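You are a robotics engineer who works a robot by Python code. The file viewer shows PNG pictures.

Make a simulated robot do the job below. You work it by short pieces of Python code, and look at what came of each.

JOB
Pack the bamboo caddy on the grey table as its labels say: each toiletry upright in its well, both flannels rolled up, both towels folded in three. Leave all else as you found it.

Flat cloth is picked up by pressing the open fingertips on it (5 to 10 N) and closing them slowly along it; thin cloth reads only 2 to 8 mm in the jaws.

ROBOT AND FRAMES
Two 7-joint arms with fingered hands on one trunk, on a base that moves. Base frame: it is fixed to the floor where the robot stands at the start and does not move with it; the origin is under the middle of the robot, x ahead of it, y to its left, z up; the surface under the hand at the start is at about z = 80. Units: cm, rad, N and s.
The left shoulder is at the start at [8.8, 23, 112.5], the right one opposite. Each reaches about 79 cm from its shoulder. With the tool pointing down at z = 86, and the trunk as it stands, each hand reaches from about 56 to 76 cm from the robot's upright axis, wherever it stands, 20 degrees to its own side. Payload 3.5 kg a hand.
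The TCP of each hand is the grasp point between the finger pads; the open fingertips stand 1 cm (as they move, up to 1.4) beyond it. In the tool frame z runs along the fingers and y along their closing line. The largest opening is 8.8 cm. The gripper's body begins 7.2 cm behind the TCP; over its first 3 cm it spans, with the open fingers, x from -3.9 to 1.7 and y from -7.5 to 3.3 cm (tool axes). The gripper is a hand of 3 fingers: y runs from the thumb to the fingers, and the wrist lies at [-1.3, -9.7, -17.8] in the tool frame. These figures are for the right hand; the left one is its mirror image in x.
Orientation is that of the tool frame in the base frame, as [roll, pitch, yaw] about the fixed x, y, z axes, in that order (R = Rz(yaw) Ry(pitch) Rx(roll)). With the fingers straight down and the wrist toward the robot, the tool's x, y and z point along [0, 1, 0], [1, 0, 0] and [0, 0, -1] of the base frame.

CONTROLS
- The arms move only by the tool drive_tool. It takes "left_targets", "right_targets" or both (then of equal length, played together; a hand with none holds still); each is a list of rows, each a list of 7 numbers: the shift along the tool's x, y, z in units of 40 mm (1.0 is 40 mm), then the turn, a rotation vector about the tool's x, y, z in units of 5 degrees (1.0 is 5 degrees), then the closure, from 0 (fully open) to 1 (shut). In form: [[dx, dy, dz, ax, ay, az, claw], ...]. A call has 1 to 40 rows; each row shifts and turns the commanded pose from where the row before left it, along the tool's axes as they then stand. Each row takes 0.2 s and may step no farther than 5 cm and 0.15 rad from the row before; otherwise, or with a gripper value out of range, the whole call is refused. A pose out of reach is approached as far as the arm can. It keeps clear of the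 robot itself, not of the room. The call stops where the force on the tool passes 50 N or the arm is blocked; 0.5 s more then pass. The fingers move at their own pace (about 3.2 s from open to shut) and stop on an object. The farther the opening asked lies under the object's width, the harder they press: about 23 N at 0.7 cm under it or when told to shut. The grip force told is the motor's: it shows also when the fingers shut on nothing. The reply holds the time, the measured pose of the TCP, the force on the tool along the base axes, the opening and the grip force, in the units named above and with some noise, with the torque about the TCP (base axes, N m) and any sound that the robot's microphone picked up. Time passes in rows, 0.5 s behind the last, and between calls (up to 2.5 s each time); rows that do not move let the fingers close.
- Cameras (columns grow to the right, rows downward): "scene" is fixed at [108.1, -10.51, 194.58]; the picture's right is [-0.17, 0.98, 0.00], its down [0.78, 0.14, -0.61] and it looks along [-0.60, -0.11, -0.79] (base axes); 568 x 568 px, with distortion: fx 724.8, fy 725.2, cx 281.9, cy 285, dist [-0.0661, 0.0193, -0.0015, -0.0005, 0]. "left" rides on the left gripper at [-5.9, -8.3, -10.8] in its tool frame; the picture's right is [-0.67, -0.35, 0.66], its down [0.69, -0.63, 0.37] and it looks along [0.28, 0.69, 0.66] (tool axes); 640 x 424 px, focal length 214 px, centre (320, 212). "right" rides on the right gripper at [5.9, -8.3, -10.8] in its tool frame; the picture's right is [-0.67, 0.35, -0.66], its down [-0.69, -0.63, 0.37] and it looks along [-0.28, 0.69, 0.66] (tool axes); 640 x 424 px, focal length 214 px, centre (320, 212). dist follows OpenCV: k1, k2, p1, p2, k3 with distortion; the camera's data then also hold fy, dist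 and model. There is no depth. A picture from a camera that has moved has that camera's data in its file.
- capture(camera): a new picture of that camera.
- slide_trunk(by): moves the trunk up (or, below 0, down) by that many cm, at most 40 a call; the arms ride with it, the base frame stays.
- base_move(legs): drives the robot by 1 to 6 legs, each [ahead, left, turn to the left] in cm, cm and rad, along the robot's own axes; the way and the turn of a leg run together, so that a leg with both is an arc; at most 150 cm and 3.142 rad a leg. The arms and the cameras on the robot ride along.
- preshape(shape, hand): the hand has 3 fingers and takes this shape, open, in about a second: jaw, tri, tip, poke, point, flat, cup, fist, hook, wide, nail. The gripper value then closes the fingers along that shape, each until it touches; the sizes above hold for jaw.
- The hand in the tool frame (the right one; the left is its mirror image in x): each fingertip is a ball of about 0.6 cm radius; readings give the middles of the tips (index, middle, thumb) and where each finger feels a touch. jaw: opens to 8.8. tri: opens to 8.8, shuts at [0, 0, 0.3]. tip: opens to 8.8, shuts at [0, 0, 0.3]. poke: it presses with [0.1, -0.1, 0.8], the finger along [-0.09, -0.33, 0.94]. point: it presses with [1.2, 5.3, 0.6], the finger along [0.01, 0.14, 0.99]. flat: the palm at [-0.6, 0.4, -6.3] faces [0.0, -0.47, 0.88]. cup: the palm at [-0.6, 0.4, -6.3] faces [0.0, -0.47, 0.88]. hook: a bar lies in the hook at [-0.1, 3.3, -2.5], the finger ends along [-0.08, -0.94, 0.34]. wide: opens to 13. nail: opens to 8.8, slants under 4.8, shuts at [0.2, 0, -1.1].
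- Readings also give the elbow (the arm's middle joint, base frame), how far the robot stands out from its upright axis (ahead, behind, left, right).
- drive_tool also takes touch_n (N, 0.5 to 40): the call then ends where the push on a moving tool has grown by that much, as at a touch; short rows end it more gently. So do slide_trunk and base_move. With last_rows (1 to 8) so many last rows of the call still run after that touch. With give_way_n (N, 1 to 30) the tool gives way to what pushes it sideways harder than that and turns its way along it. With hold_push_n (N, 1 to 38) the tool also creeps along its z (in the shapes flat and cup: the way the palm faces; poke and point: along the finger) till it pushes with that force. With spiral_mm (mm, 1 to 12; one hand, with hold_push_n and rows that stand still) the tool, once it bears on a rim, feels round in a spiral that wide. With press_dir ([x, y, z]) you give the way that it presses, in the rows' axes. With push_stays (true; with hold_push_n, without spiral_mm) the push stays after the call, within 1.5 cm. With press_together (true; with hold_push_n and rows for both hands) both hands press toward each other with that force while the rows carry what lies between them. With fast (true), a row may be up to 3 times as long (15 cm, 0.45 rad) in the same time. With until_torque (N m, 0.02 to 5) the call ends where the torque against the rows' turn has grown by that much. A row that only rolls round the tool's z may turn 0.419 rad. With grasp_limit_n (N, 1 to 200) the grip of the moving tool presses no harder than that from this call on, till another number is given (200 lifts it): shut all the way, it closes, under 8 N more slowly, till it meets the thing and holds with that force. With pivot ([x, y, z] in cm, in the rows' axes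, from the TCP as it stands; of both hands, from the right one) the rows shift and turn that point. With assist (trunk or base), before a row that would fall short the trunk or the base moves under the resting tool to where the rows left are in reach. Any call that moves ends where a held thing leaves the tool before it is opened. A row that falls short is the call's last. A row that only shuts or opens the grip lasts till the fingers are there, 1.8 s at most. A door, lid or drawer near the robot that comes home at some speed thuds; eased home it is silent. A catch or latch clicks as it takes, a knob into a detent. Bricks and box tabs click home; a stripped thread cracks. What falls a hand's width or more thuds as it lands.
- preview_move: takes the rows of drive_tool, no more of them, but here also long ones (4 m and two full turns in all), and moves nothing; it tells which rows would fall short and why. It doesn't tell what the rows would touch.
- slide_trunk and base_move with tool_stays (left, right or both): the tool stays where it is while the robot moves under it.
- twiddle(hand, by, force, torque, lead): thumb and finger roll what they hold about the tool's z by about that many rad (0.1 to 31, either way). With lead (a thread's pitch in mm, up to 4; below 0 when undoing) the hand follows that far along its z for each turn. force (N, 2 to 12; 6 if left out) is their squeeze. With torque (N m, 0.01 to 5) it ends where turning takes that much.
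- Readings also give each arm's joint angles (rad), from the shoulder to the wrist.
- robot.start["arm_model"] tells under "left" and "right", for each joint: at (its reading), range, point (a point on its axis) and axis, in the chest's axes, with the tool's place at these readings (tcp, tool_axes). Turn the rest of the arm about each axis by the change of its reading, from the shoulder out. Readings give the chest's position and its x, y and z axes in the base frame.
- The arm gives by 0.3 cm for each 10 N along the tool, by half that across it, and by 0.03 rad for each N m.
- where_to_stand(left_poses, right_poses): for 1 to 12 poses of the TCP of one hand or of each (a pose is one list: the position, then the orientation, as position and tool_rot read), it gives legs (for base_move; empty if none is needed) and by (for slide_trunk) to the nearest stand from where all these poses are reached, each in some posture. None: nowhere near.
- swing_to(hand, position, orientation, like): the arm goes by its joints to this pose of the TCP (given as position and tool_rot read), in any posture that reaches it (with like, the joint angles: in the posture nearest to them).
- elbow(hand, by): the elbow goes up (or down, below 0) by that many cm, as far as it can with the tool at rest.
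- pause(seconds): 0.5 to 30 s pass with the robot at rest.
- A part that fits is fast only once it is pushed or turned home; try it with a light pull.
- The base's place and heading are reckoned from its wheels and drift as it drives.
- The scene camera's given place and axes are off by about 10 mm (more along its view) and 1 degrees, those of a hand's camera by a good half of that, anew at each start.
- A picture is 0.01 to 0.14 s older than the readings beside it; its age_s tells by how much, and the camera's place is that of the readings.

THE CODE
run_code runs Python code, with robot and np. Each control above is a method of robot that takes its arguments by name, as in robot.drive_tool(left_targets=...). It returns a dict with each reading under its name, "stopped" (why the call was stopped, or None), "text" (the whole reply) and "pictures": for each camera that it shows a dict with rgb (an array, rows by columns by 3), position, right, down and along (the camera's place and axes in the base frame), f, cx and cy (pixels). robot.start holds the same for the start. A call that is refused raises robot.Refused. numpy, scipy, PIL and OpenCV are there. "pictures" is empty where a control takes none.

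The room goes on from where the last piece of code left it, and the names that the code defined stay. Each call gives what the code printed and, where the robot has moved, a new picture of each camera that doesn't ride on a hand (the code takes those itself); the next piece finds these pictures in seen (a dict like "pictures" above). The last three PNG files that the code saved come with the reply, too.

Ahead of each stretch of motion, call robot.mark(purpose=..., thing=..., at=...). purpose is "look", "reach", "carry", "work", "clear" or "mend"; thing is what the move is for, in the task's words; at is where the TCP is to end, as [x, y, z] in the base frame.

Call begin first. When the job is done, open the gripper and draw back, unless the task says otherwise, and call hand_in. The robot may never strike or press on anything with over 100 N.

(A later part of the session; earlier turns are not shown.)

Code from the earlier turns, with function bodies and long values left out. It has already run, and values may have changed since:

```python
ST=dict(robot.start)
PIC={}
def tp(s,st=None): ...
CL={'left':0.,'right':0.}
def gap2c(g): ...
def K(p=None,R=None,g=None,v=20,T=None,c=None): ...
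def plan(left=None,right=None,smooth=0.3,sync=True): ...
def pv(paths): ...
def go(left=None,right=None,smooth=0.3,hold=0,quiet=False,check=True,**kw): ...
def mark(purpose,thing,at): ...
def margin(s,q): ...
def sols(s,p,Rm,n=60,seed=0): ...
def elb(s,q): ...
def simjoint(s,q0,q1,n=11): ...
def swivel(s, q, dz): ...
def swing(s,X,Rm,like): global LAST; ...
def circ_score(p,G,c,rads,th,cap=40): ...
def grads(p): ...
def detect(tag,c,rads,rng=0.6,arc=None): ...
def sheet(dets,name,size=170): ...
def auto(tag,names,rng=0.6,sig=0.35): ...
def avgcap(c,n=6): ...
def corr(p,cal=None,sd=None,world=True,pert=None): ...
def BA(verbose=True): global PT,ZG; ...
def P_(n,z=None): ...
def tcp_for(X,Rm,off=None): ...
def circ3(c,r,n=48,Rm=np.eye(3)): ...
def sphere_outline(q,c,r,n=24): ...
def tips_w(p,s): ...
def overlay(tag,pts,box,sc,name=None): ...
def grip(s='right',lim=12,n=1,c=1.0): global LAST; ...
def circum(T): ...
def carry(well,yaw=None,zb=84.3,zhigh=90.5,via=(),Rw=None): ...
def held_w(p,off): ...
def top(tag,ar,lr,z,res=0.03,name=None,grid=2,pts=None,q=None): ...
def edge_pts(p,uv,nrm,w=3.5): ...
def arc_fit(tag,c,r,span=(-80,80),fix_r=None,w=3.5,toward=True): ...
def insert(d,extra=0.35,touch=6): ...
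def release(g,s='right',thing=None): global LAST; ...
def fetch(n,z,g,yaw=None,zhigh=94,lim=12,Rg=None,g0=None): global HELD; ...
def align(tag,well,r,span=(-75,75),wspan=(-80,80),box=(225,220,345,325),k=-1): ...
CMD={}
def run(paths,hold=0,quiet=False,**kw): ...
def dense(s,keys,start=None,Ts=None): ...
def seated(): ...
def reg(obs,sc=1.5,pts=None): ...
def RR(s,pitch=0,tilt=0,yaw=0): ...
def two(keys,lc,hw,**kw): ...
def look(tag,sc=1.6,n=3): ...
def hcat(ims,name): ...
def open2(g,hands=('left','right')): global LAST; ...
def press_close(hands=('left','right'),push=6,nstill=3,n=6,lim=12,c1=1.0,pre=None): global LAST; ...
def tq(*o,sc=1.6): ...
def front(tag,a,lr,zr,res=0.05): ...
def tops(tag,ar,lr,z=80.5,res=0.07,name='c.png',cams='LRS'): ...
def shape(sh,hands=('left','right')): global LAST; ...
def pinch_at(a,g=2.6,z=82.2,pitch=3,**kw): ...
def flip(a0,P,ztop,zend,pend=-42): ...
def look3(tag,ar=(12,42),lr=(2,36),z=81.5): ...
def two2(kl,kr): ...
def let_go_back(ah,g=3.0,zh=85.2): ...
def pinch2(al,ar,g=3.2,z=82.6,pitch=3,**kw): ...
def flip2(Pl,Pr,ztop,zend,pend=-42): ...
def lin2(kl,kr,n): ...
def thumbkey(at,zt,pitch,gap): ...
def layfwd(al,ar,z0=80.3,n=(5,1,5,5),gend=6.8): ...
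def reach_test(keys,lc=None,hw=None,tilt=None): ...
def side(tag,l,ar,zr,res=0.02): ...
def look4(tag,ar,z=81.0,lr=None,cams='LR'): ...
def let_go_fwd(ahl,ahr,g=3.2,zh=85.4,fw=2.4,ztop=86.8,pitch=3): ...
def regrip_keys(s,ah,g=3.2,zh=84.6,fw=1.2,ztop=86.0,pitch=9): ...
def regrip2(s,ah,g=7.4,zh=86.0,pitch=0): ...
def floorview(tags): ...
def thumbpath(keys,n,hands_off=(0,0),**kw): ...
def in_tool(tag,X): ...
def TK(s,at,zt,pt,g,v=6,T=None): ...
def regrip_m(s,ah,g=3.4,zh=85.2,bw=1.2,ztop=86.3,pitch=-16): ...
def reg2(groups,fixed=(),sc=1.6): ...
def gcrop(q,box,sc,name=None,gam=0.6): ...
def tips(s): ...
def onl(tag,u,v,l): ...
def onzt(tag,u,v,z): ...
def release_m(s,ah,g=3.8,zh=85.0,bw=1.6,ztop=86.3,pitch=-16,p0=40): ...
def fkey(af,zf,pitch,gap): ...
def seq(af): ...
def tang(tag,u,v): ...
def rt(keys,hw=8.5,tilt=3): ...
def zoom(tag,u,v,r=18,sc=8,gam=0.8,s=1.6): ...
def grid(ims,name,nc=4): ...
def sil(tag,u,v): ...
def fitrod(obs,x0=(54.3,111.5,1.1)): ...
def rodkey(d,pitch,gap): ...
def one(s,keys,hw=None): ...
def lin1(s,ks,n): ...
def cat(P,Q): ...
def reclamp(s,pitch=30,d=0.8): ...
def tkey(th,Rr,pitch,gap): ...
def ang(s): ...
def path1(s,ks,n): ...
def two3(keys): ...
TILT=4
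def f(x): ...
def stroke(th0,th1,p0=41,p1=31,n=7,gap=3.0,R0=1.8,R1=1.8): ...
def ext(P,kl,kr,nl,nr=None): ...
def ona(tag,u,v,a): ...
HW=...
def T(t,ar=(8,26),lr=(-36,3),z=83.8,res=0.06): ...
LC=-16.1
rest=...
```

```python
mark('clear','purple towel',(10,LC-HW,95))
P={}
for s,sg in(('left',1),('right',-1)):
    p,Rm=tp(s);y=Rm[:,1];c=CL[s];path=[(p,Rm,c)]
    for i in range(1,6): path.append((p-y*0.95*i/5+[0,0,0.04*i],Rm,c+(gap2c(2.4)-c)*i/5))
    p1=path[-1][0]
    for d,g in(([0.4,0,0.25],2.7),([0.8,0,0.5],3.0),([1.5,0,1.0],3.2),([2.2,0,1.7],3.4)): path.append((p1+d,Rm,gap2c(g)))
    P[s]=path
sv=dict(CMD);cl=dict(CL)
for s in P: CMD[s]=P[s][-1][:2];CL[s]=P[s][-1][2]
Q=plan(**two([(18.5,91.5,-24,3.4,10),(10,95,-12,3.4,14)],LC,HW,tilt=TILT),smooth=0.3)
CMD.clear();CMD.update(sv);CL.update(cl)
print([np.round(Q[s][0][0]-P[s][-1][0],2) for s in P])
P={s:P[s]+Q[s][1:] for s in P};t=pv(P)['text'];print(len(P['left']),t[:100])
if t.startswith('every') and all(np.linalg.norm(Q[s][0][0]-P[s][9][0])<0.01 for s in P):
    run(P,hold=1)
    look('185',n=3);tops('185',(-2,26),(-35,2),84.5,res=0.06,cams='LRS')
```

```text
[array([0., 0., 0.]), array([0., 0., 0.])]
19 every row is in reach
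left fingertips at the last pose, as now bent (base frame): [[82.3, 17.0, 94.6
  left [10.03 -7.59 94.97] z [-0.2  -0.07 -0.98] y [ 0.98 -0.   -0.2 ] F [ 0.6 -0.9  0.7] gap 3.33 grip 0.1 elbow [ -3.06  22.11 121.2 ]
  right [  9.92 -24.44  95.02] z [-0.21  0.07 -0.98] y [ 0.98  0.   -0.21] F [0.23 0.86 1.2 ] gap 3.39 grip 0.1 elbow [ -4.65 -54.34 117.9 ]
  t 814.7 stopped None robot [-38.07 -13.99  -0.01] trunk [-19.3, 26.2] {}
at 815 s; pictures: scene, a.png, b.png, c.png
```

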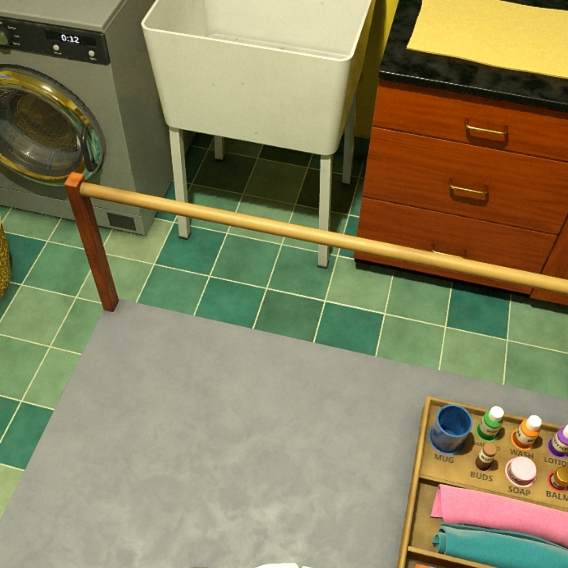

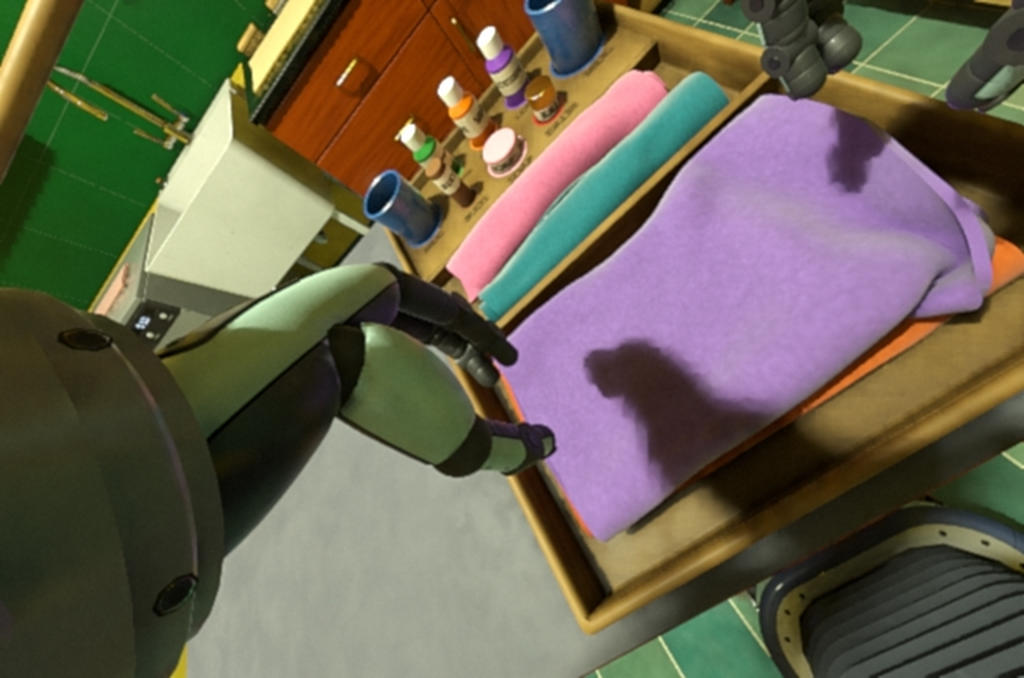

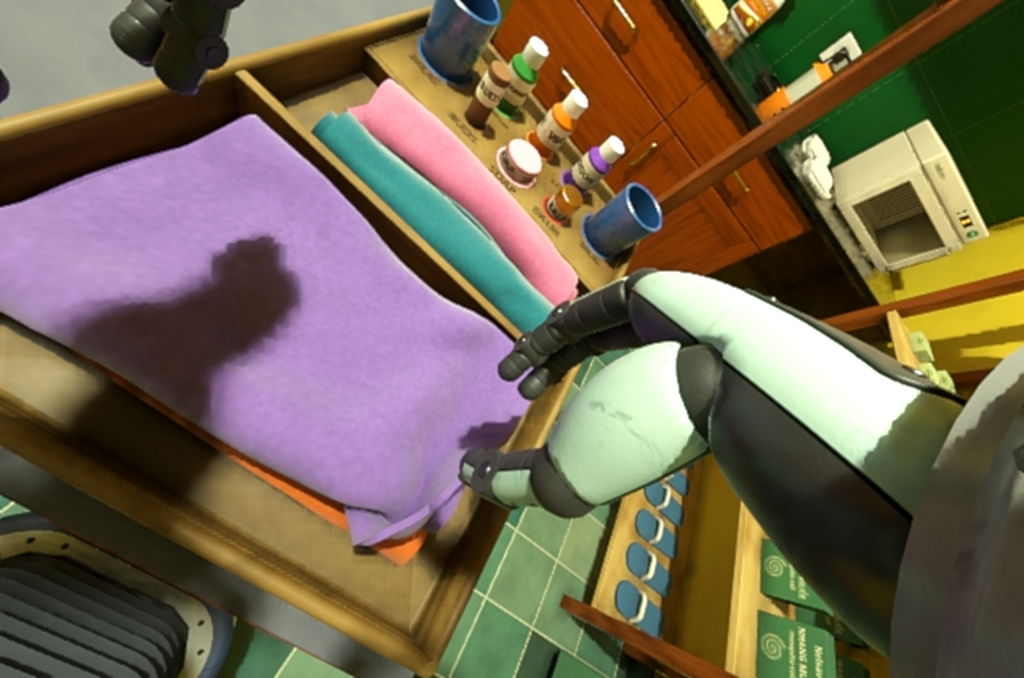

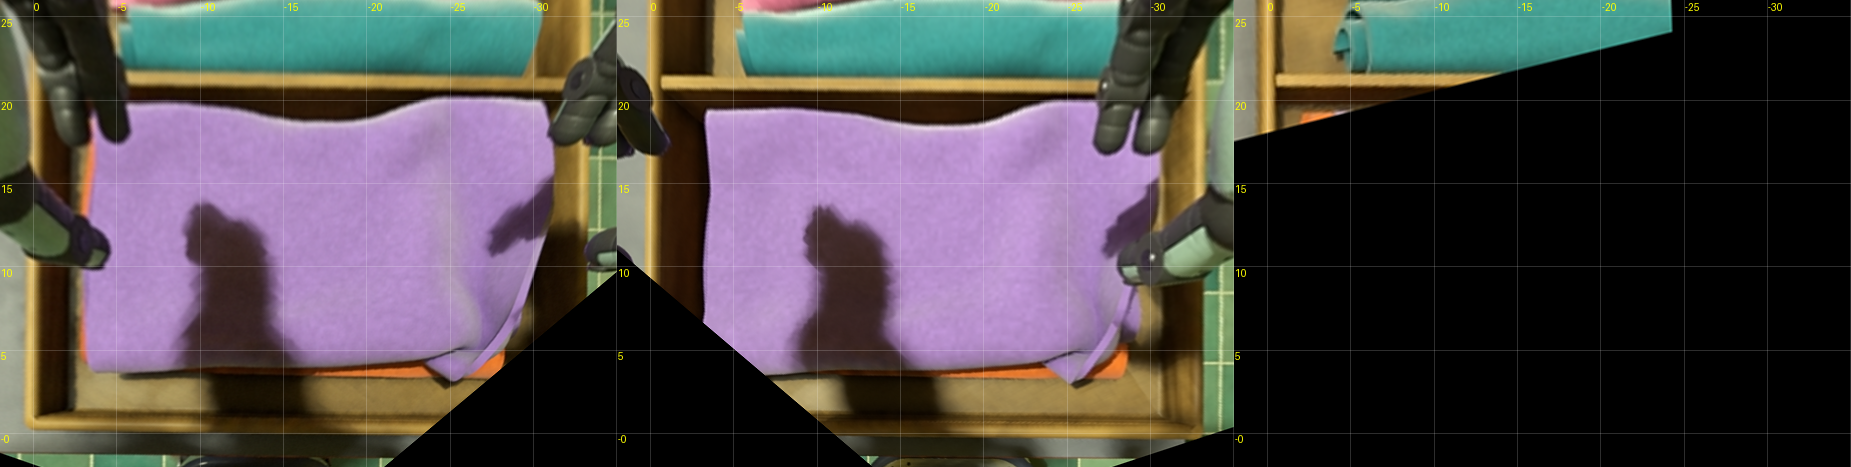

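```python
look('186',n=8)
gcrop(PIC['R186'],(180,240,340,380),7,'a.png',0.8)
gcrop(PIC['L186'],(490,50,640,220),6,'b.png',0.8)
print('pucker tip',tq(('L186',980,308),('R186',354,546)))
print('notch',tq(('L186',910,317),('R186',347,510)))
print('far right',tq(('L186',765,96),('R186',530,370)))
```

```text
pucker tip (array([  3.05, -25.22,  84.53]), [0.06, 0.06])
notch (array([  4.27, -23.97,  83.28]), [0.11, 0.11])
far right (array([ 16.81, -27.48,  88.39]), [0.2, 0.2])
at 815 s; pictures: a.png, b.png
```

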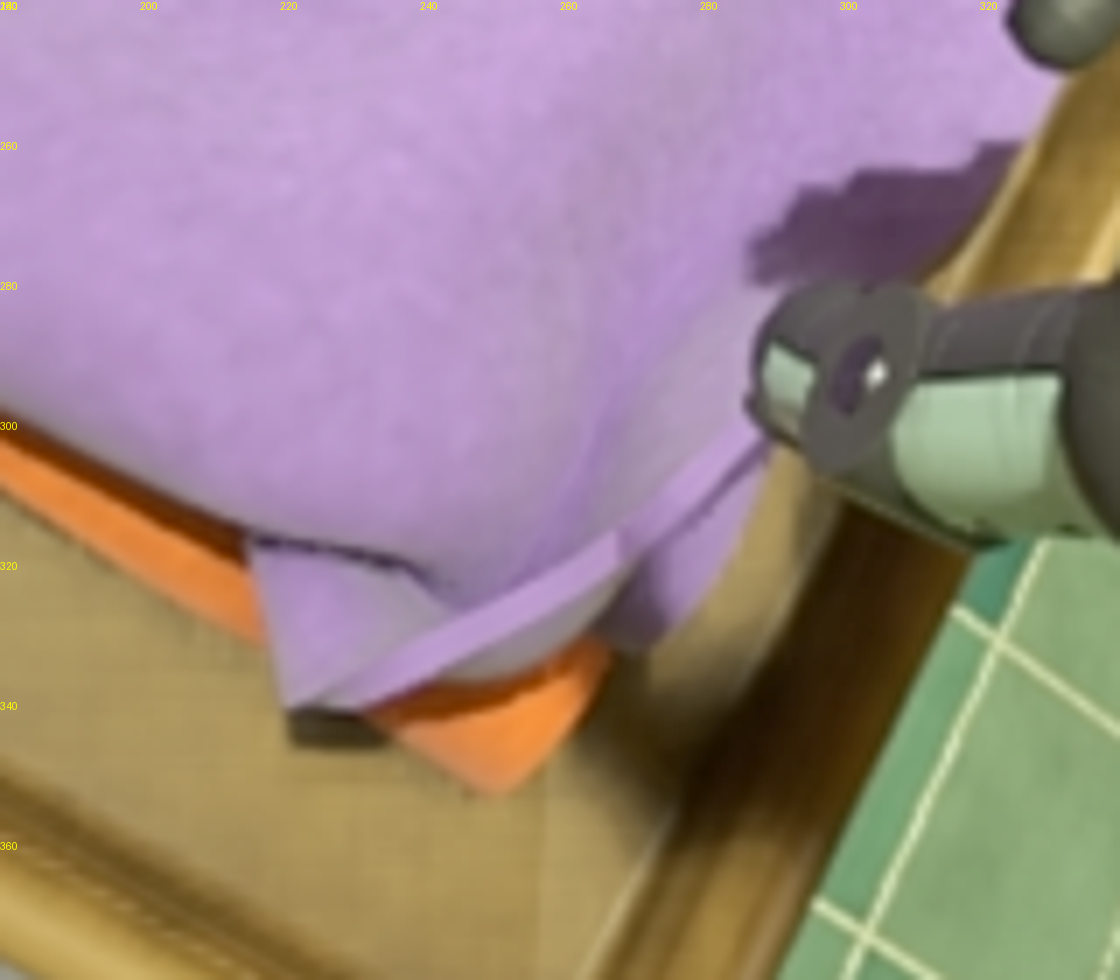

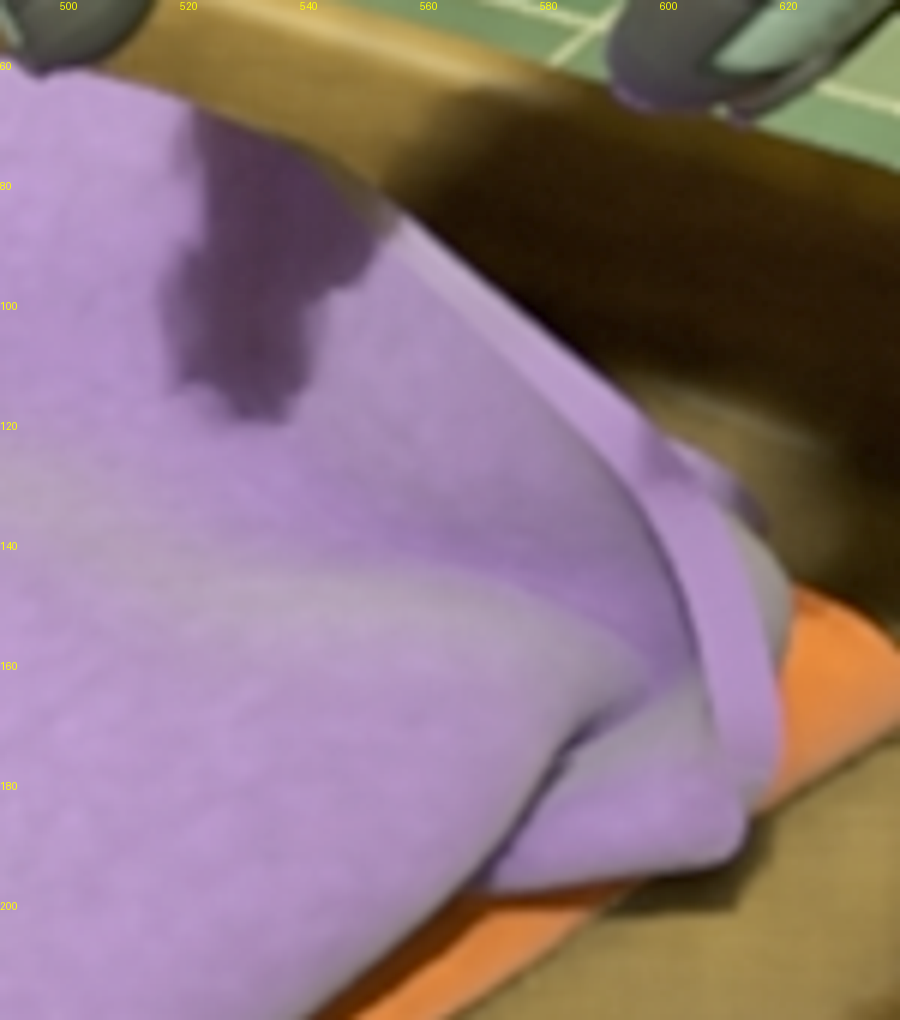

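```python
hcat([zoom('R186',235,130,40,6),zoom('L186',780,115,40,6),zoom('S186',425,560,20,12)],'a.png')
for l in(-3.0,-3.5,-4.0): print(l,[onl('R186',u/1.6,v/1.6,l) for u,v in[(254,115),(240,118),(215,133),(185,146),(120,162),(0,207)]])
for l in(-29,-29.5,-30): print(l,[onl('L186',u/1.6,v/1.6,l) for u,v in[(760,97),(785,96),(825,103),(860,120),(888,137)]])
print(tq(('L186',657,203),('R186',400,258)))
```

```text
-3.0 [array([19.72, -3.  , 83.86]), array([18.7 , -3.  , 84.05]), array([16.9 , -3.  , 83.66]), array([14.97, -3.  , 83.58]), array([11.62, -3.  , 84.22]), array([ 6.7 , -3.  , 84.29])]
-3.5 [array([19.26, -3.5 , 84.57]), array([18.27, -3.5 , 84.76]), array([16.53, -3.5 , 84.38]), array([14.65, -3.5 , 84.3 ]), array([11.41, -3.5 , 84.92]), array([ 6.64, -3.5 , 84.99])]
-4.0 [array([18.8 , -4.  , 85.28]), array([17.84, -4.  , 85.46]), array([16.15, -4.  , 85.09]), array([14.34, -4.  , 85.02]), array([11.2 , -4.  , 85.62]), array([ 6.58, -4.  , 85.68])]
-29 [array([ 18.69, -29.  ,  86.23]), array([ 17.04, -29.  ,  86.93]), array([ 14.69, -29.  ,  87.36]), array([ 12.74, -29.  ,  87.08]), array([ 11.23, -29.  ,  86.67])]
-29.5 [array([ 19.16, -29.5 ,  85.56]), array([ 17.45, -29.5 ,  86.28]), array([ 15.03, -29.5 ,  86.73]), array([ 13.02, -29.5 ,  86.43]), array([ 11.46, -29.5 ,  86.01])]
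-30 [array([ 19.62, -30.  ,  84.88]), array([ 17.86, -30.  ,  85.63]), array([ 15.37, -30.  ,  86.09]), array([ 13.29, -30.  ,  85.79]), array([ 11.69, -30.  ,  85.35])]
(array([ 12.3 , -17.44,  94.92]), [0.1, 0.1])
at 815 s; pictures: a.png
```

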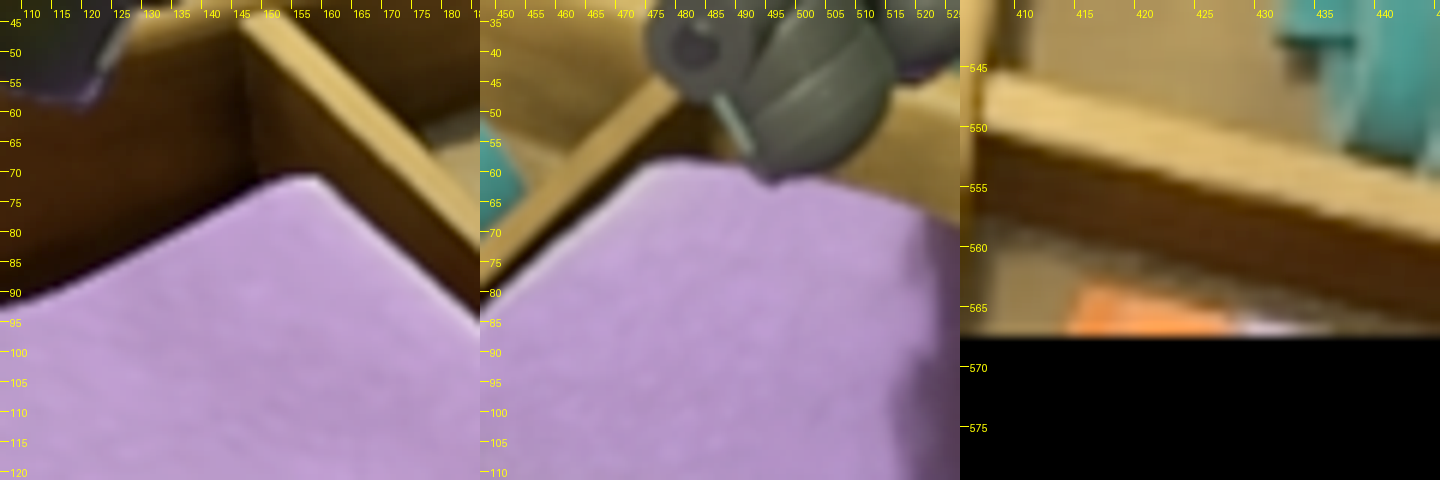

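```python
print(tq(('S186',428.5,566),('R186',254,114)))
grid([top(t,(12,24),(-33,0),z,0.05,None,5) for z in(84.5,85.3,86.1) for t in('L186','R186')],'a.png',2)
```

```text
(array([19.01, -3.84, 85.15]), [0.07, 0.07])
at 815 s; pictures: a.png
```

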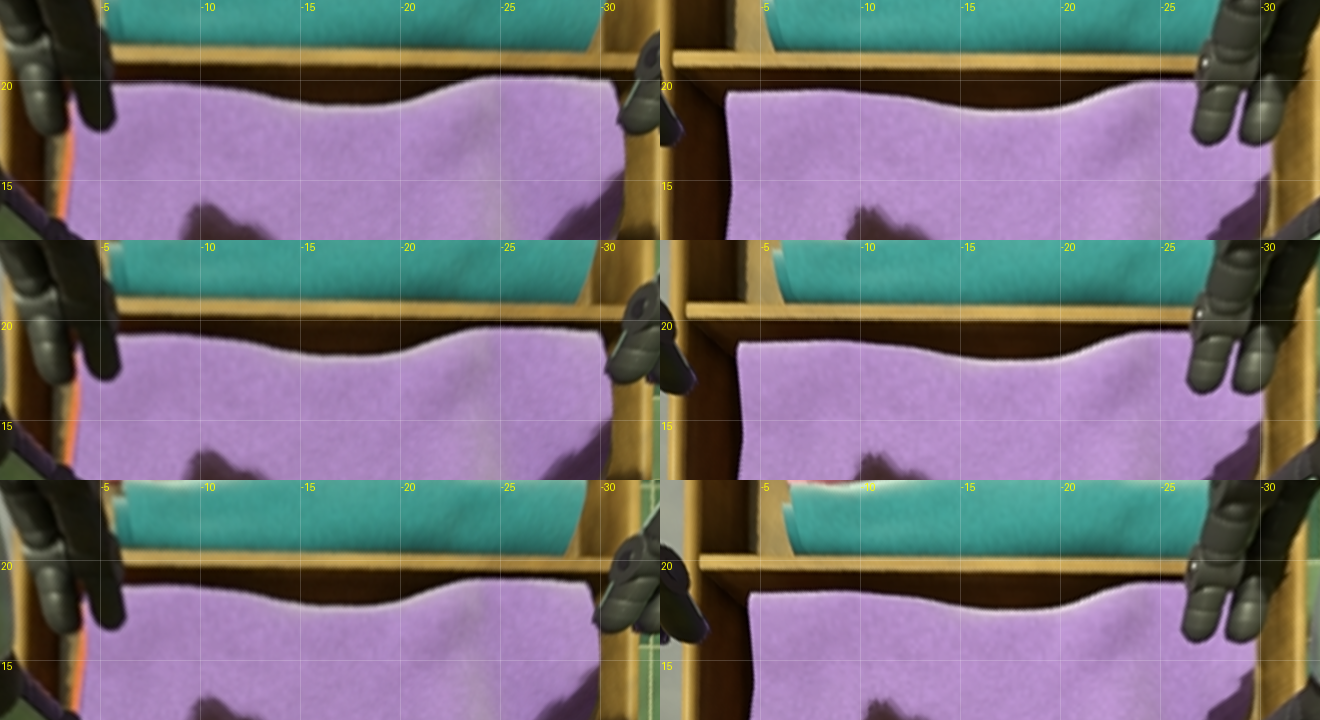

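```python
LC=-16.8;HW=10.3;TILT=1
kl=[fkey(20.3,87.5,-8,3.0),fkey(20.05,85.2,-8,3.0),fkey(19.9,84.2,-8,3.0)]
kr=[fkey(20.6,87.8,-10,3.0),fkey(20.4,85.6,-10,3.0),fkey(20.15,84.55,-10,3.0)]
mark('mend','purple towel',(kl[-1][0],LC+HW,kl[-1][1]))
go(**two2([k+(v,) for k,v in zip(kl,(14,6,4))],[k+(v,) for k,v in zip(kr,(14,6,4))]),smooth=0.25,hold=1)
for s in('left','right'): print(s,tips(s),ST.get(s+'_touch'))
look('187',n=3)
```

```text
left [17.75 -6.56 84.91] z [-0.14 -0.02 -0.99] y [ 0.99 -0.   -0.14] F [0.23 0.36 2.9 ] gap 3.02 grip 0.1 elbow [ -0.72  19.73 114.  ]
  right [ 18.14 -27.2   85.28] z [-0.17  0.02 -0.98] y [ 0.98 -0.   -0.17] F [-1.16  0.68  4.8 ] gap 3.05 grip 0.1 elbow [ -3.13 -52.79 110.9 ]
  t 817.5 stopped None robot [-38.07 -13.99  -0.01] trunk [-19.3, 26.2] {'left_touch': [None, [0.9, 3.25, 0.12], None], 'right_touch': [None, [-0.93, 2.56, 0.54], None]}
left [[19.8  -7.   84.36]
 [19.73 -5.62 84.35]
 [15.46 -6.57 84.88]] [None, [0.9, 3.25, 0.12], None]
right [[ 20.17 -26.74  84.67]
 [ 19.95 -28.11  84.64]
 [ 15.89 -27.25  85.53]] [None, [-0.93, 2.56, 0.54], None]
at 817 s; pictures: scene, a.png, b.png
```

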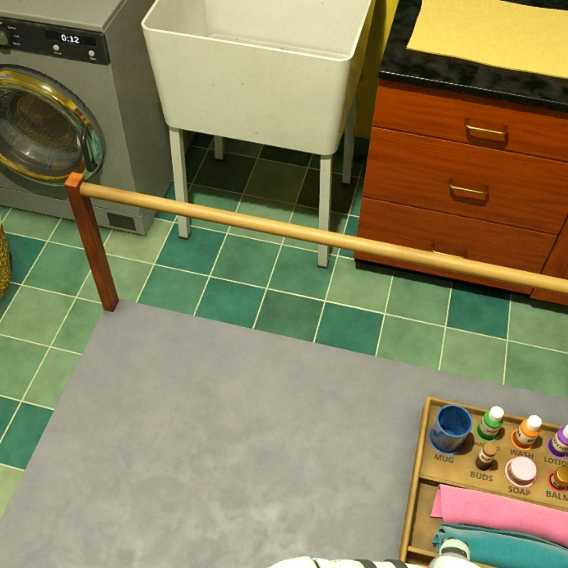

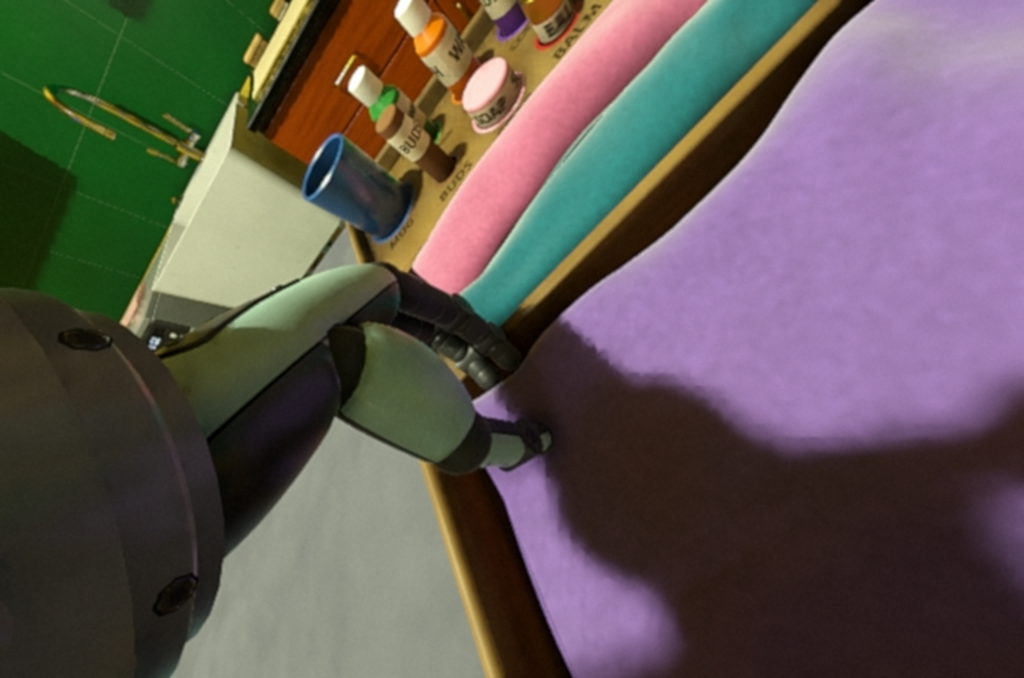

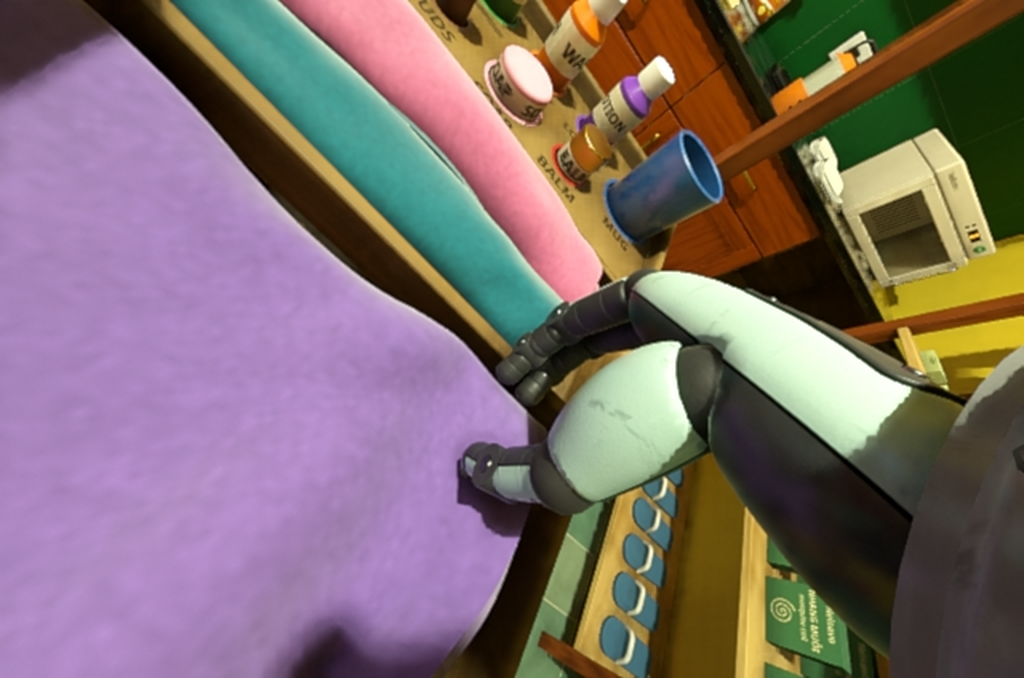

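```python
for s in('left','right'): ST.pop(s+'_touch',None)
kl=[(17.65,84.7,-8,2.0),(17.65,84.85,-8,0.6),(17.65,84.95,-8,0)]
kr=[(18.05,84.8,-10,2.0),(18.0,84.9,-10,0.6),(18.0,85.0,-10,0)]
P=lin2(kl,kr,[3,4,2]);run(P,hold=2,grasp_limit_n=10)
for s in('left','right'): print(s,tips(s),ST[s+'_fingertips'],ST.get(s+'_touch'))
look('188',n=3)
```

```text
left [17.75 -6.51 84.85] z [-0.14 -0.02 -0.99] y [ 0.99 -0.   -0.14] F [ 0.61 -0.48  0.4 ] gap 1.26 grip 10.0 elbow [ -0.72  19.73 114.  ]
  right [ 18.06 -27.07  84.92] z [-0.18  0.02 -0.98] y [ 0.98 -0.   -0.18] F [0.08 0.12 2.3 ] gap 0.73 grip 9.8 elbow [ -3.15 -52.7  110.8 ]
  t 820.2 stopped None robot [-38.07 -13.98  -0.01] trunk [-19.3, 26.2] {'left_mean force': [-0.39, 0.52, 0.41], 'right_mean force': [-0.08, 0.03, 2.61]}
left [[18.58 -6.94 84.54]
 [19.04 -5.54 84.24]
 [16.98 -6.6  84.8 ]] [[-0.42, 0.87, 0.2], [0.98, 1.36, 0.4], [-0.09, -0.76, 0.16]] None
right [[ 18.52 -26.53  84.66]
 [ 18.76 -28.07  84.44]
 [ 17.79 -26.93  85.01]] [[0.54, 0.5, 0.18], [-1.0, 0.78, 0.33], [0.14, -0.28, -0.04]] None
at 820 s; pictures: scene, a.png, b.png
```

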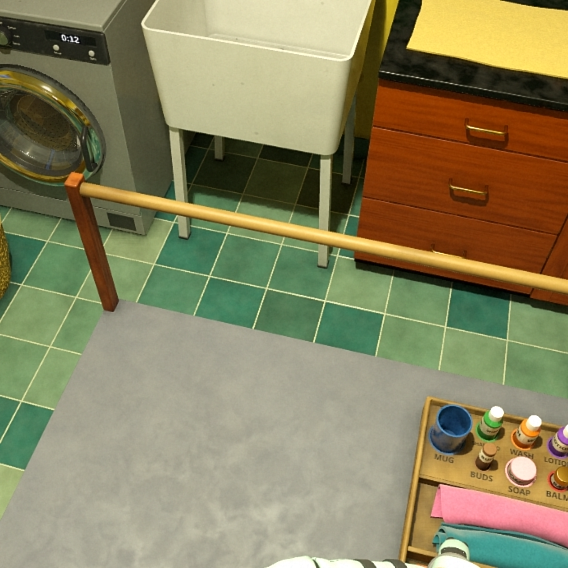

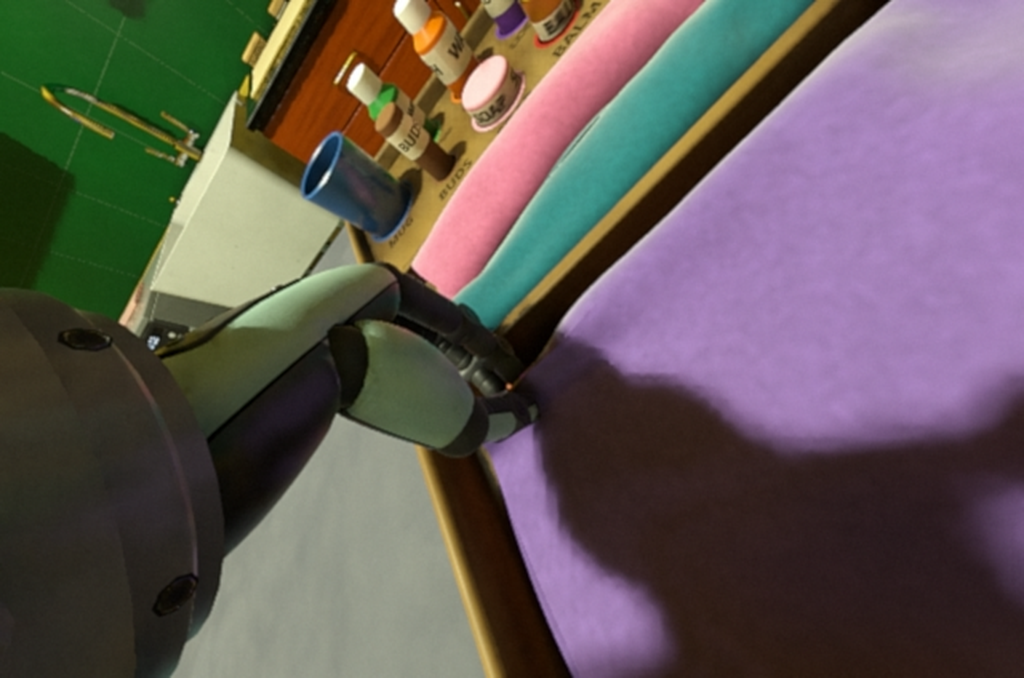

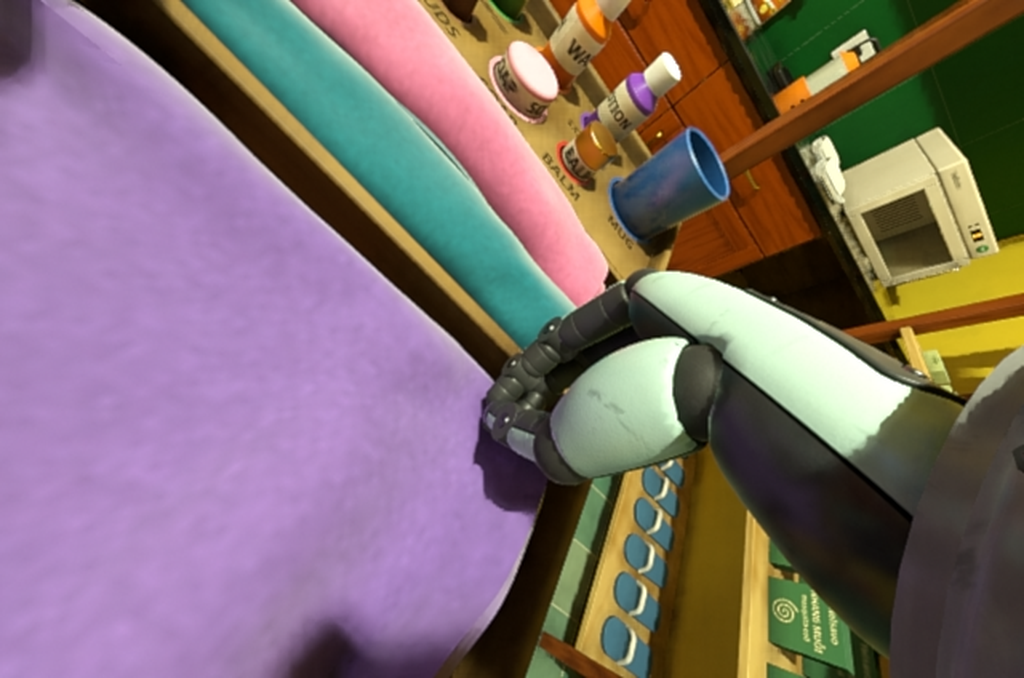

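```python
print([np.round(onzt('R188',u/1.6,v/1.6,84.5),1) for u,v in[(490,378),(440,328),(535,515),(300,203)]])
ks=[(17.9,85.7,-8,1.5),fkey(19.95,85.0,-6,2.8)]
P=lin1('right',ks,[2,3]);run(P,hold=1)
print(tips('right'))
look('189',n=3);print([np.round(onzt('R189',u/1.6,v/1.6,84.5),1) for u,v in[(490,378),(440,328)]])
tops('189',(10,24),(-35,0),84.5,res=0.04,cams='R')
```

```text
[array([ 19.1, -26. ,  84.5]), array([ 19.2, -23.1,  84.5]), array([ 15.8, -30.9,  84.5]), array([ 19. , -16.7,  84.5])]
  left [17.74 -6.51 84.85] z [-0.14 -0.02 -0.99] y [ 0.99 -0.   -0.14] F [ 0.49 -0.41  0.5 ] gap 1.26 grip 10.0 elbow [ -0.72  19.73 114.  ]
  right [ 17.98 -27.13  85.53] z [-0.1   0.02 -0.99] y [ 0.99  0.   -0.1 ] F [ 1.03 -1.52  0.6 ] gap 2.69 grip 0.1 elbow [ -3.52 -53.38 110.8 ]
  t 821.7 stopped None robot [-38.07 -13.99  -0.01] trunk [-19.3, 26.2] {}
[[ 19.9  -26.57  84.95]
 [ 19.89 -28.02  84.98]
 [ 15.91 -27.13  85.52]]
[array([ 19.5, -26.3,  84.5]), array([ 19.6, -23.2,  84.5])]
at 822 s; pictures: scene, a.png, b.png, c.png
```

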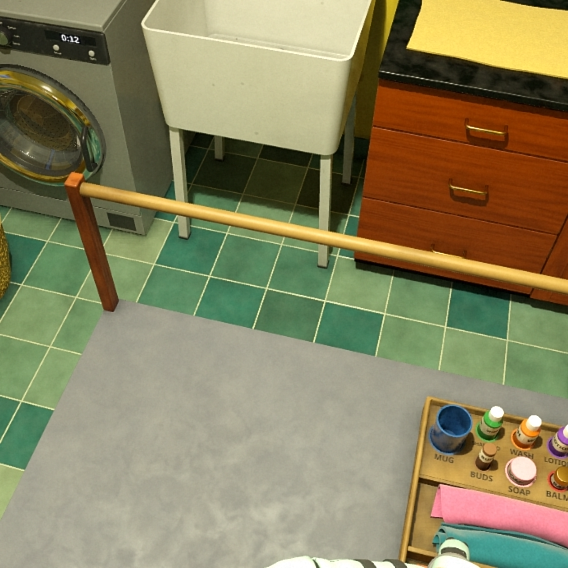

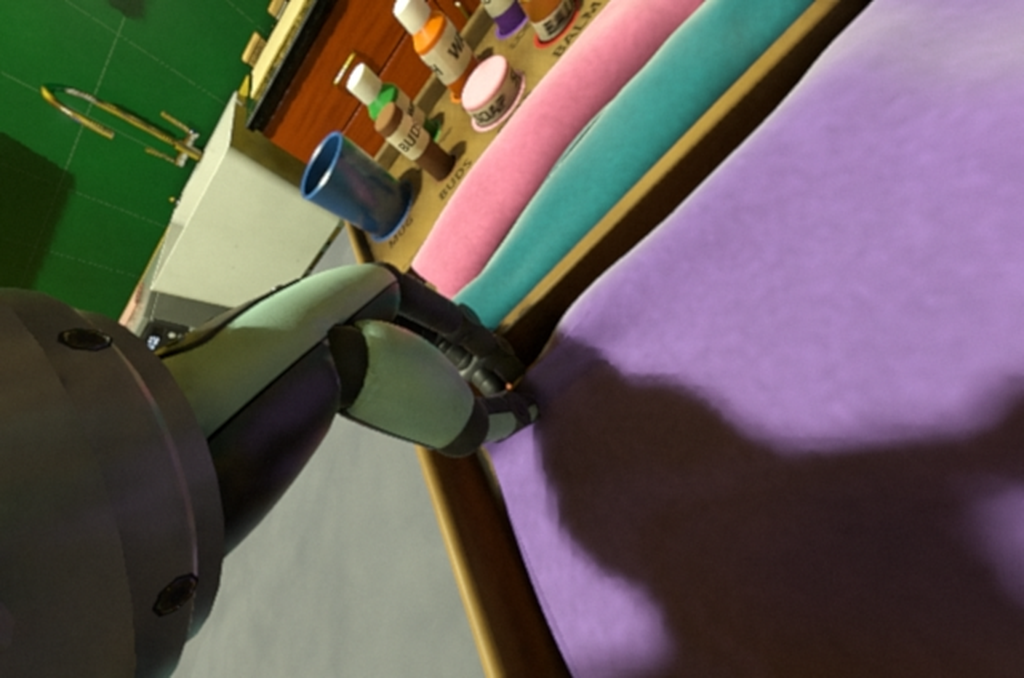

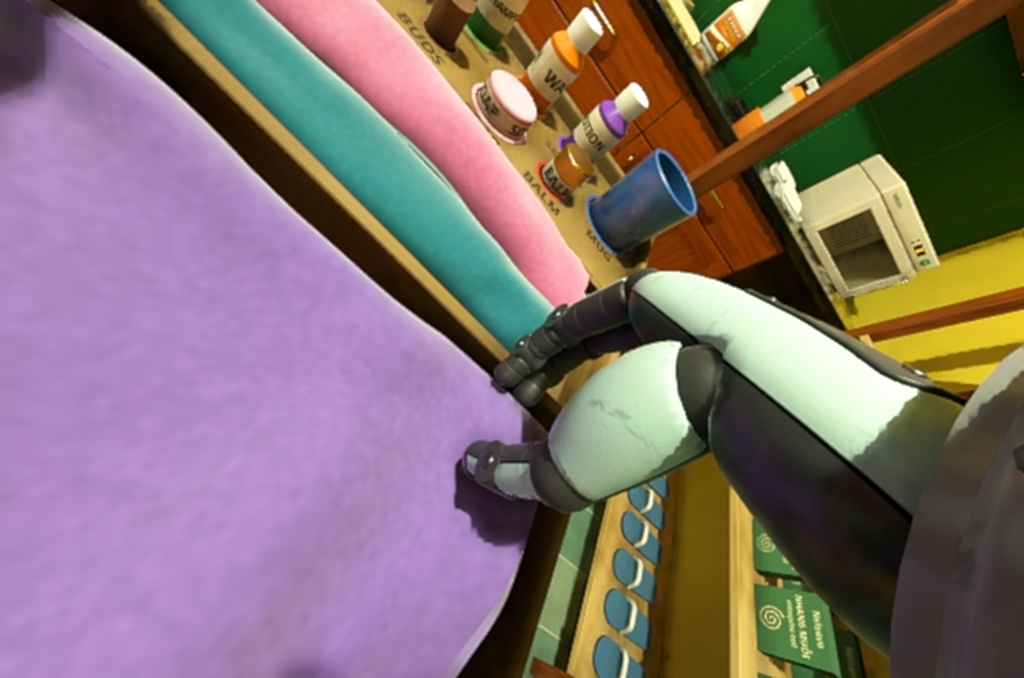

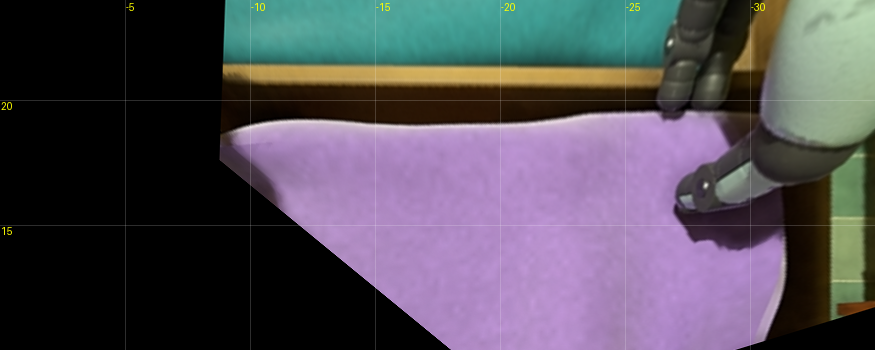

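```python
def thkey(at,zt,pitch,gap):
    p=np.radians(pitch);y=np.array([np.cos(p),np.sin(p)]);z=np.array([np.sin(p),-np.cos(p)])
    t=np.array([at,zt])+(gap/2+0.6)*y-0.28*z;return (t[0],t[1],pitch,gap)
ks=[thkey(17.9,85.6,12,3.4),thkey(17.9,84.25,12,3.4),thkey(15.1,84.0,10,3.4),thkey(15.05,84.05,-6,3.4)]
P=lin1('right',ks,[3,2,5,3]);print(pv(P)['text'][:25]);run(P,hold=1)
print(tips('right'),ST.get('right_touch'))
look('190',n=3)
tops('190',(10,24),(-35,0),84.2,res=0.04,cams='R')
```

```text
every row is in reach
rig
  left [17.63 -6.46 84.9 ] z [-0.14 -0.02 -0.99] y [ 0.99 -0.   -0.14] F [ 0.56 -1.21  0.9 ] gap 0.98 grip 10.3 elbow [ -0.72  19.73 114.  ]
  right [ 17.38 -27.04  84.65] z [-0.09  0.02 -1.  ] y [ 1.   -0.   -0.09] F [-5.63  0.05 12.  ] gap 3.33 grip 0.1 elbow [ -3.69 -53.52 110.1 ]
  t 824.9 stopped None robot [-38.07 -13.98  -0.01] trunk [-19.3, 26.2] {'right_touch': [None, [-1.01, 3.3, 0.02], None]}
[[ 19.65 -26.49  83.97]
 [ 19.28 -28.03  84.11]
 [ 14.96 -27.06  84.66]] [None, [-1.01, 3.3, 0.02], None]
at 825 s; pictures: scene, a.png, b.png, c.png
```

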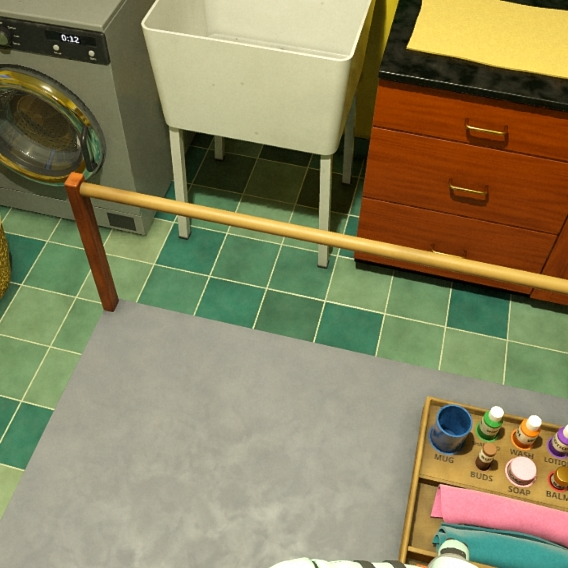

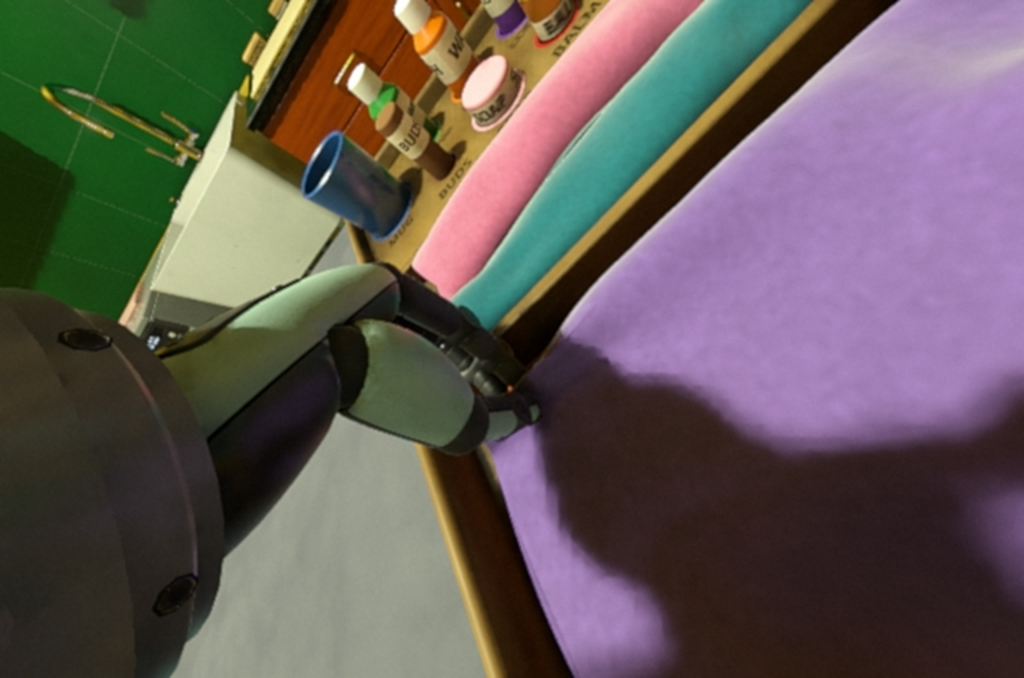

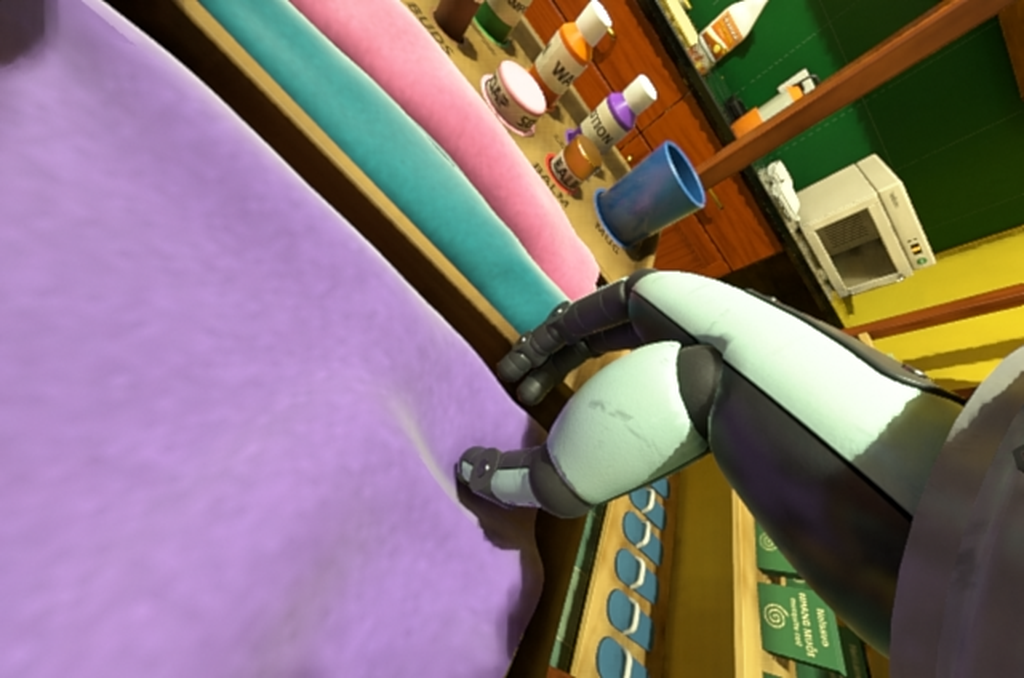

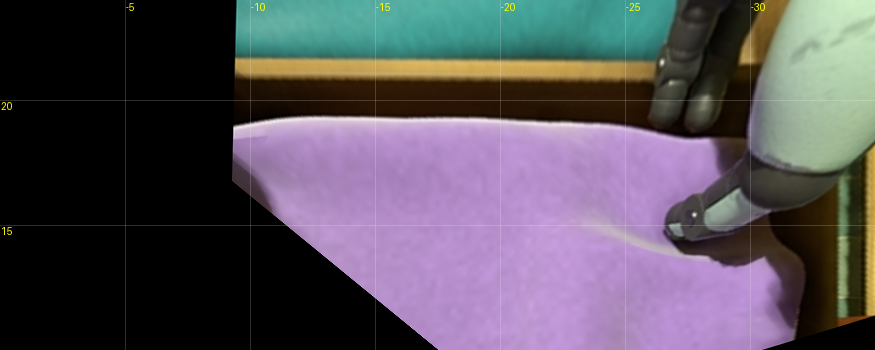

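```python
ST.pop('right_touch',None);CMD['right']=None
ks=[(17.0,84.35,-6,2.3),(16.8,84.45,-6,1.2),(16.8,84.65,-6,0)]
P=lin1('right',ks,[3,3,3]);run(P,hold=2,grasp_limit_n=10)
for s in('left','right'): print(s,tips(s),ST[s+'_fingertips'],ST.get(s+'_touch'))
look('191',n=3)
```

```text
left [17.71 -6.51 84.89] z [-0.14 -0.02 -0.99] y [ 0.99 -0.   -0.14] F [ 0.29 -1.37  0.8 ] gap 0.98 grip 10.2 elbow [ -0.72  19.73 114.1 ]
  right [ 16.75 -27.21  84.13] z [-0.12  0.02 -0.99] y [ 0.99  0.   -0.12] F [0.43 0.4  0.7 ] gap 0.76 grip 9.9 elbow [ -3.77 -53.64 110.1 ]
  t 828.0 stopped None robot [-38.07 -13.99  -0.01] trunk [-19.3, 26.2] {'left_mean force': [0.0, 1.42, 0.8], 'right_mean force': [-0.28, -0.3, 0.7]}
left [[18.53 -6.95 84.46]
 [18.96 -5.62 84.33]
 [16.77 -6.76 84.78]] [[-0.43, 0.87, 0.32], [0.9, 1.32, 0.36], [-0.25, -0.91, 0.25]] None
right [[ 17.54 -26.62  83.72]
 [ 17.35 -28.19  83.89]
 [ 16.14 -27.12  84.11]] [[0.59, 0.84, 0.32], [-0.98, 0.63, 0.14], [0.09, -0.6, 0.09]] None
at 828 s; pictures: scene, a.png, b.png
```

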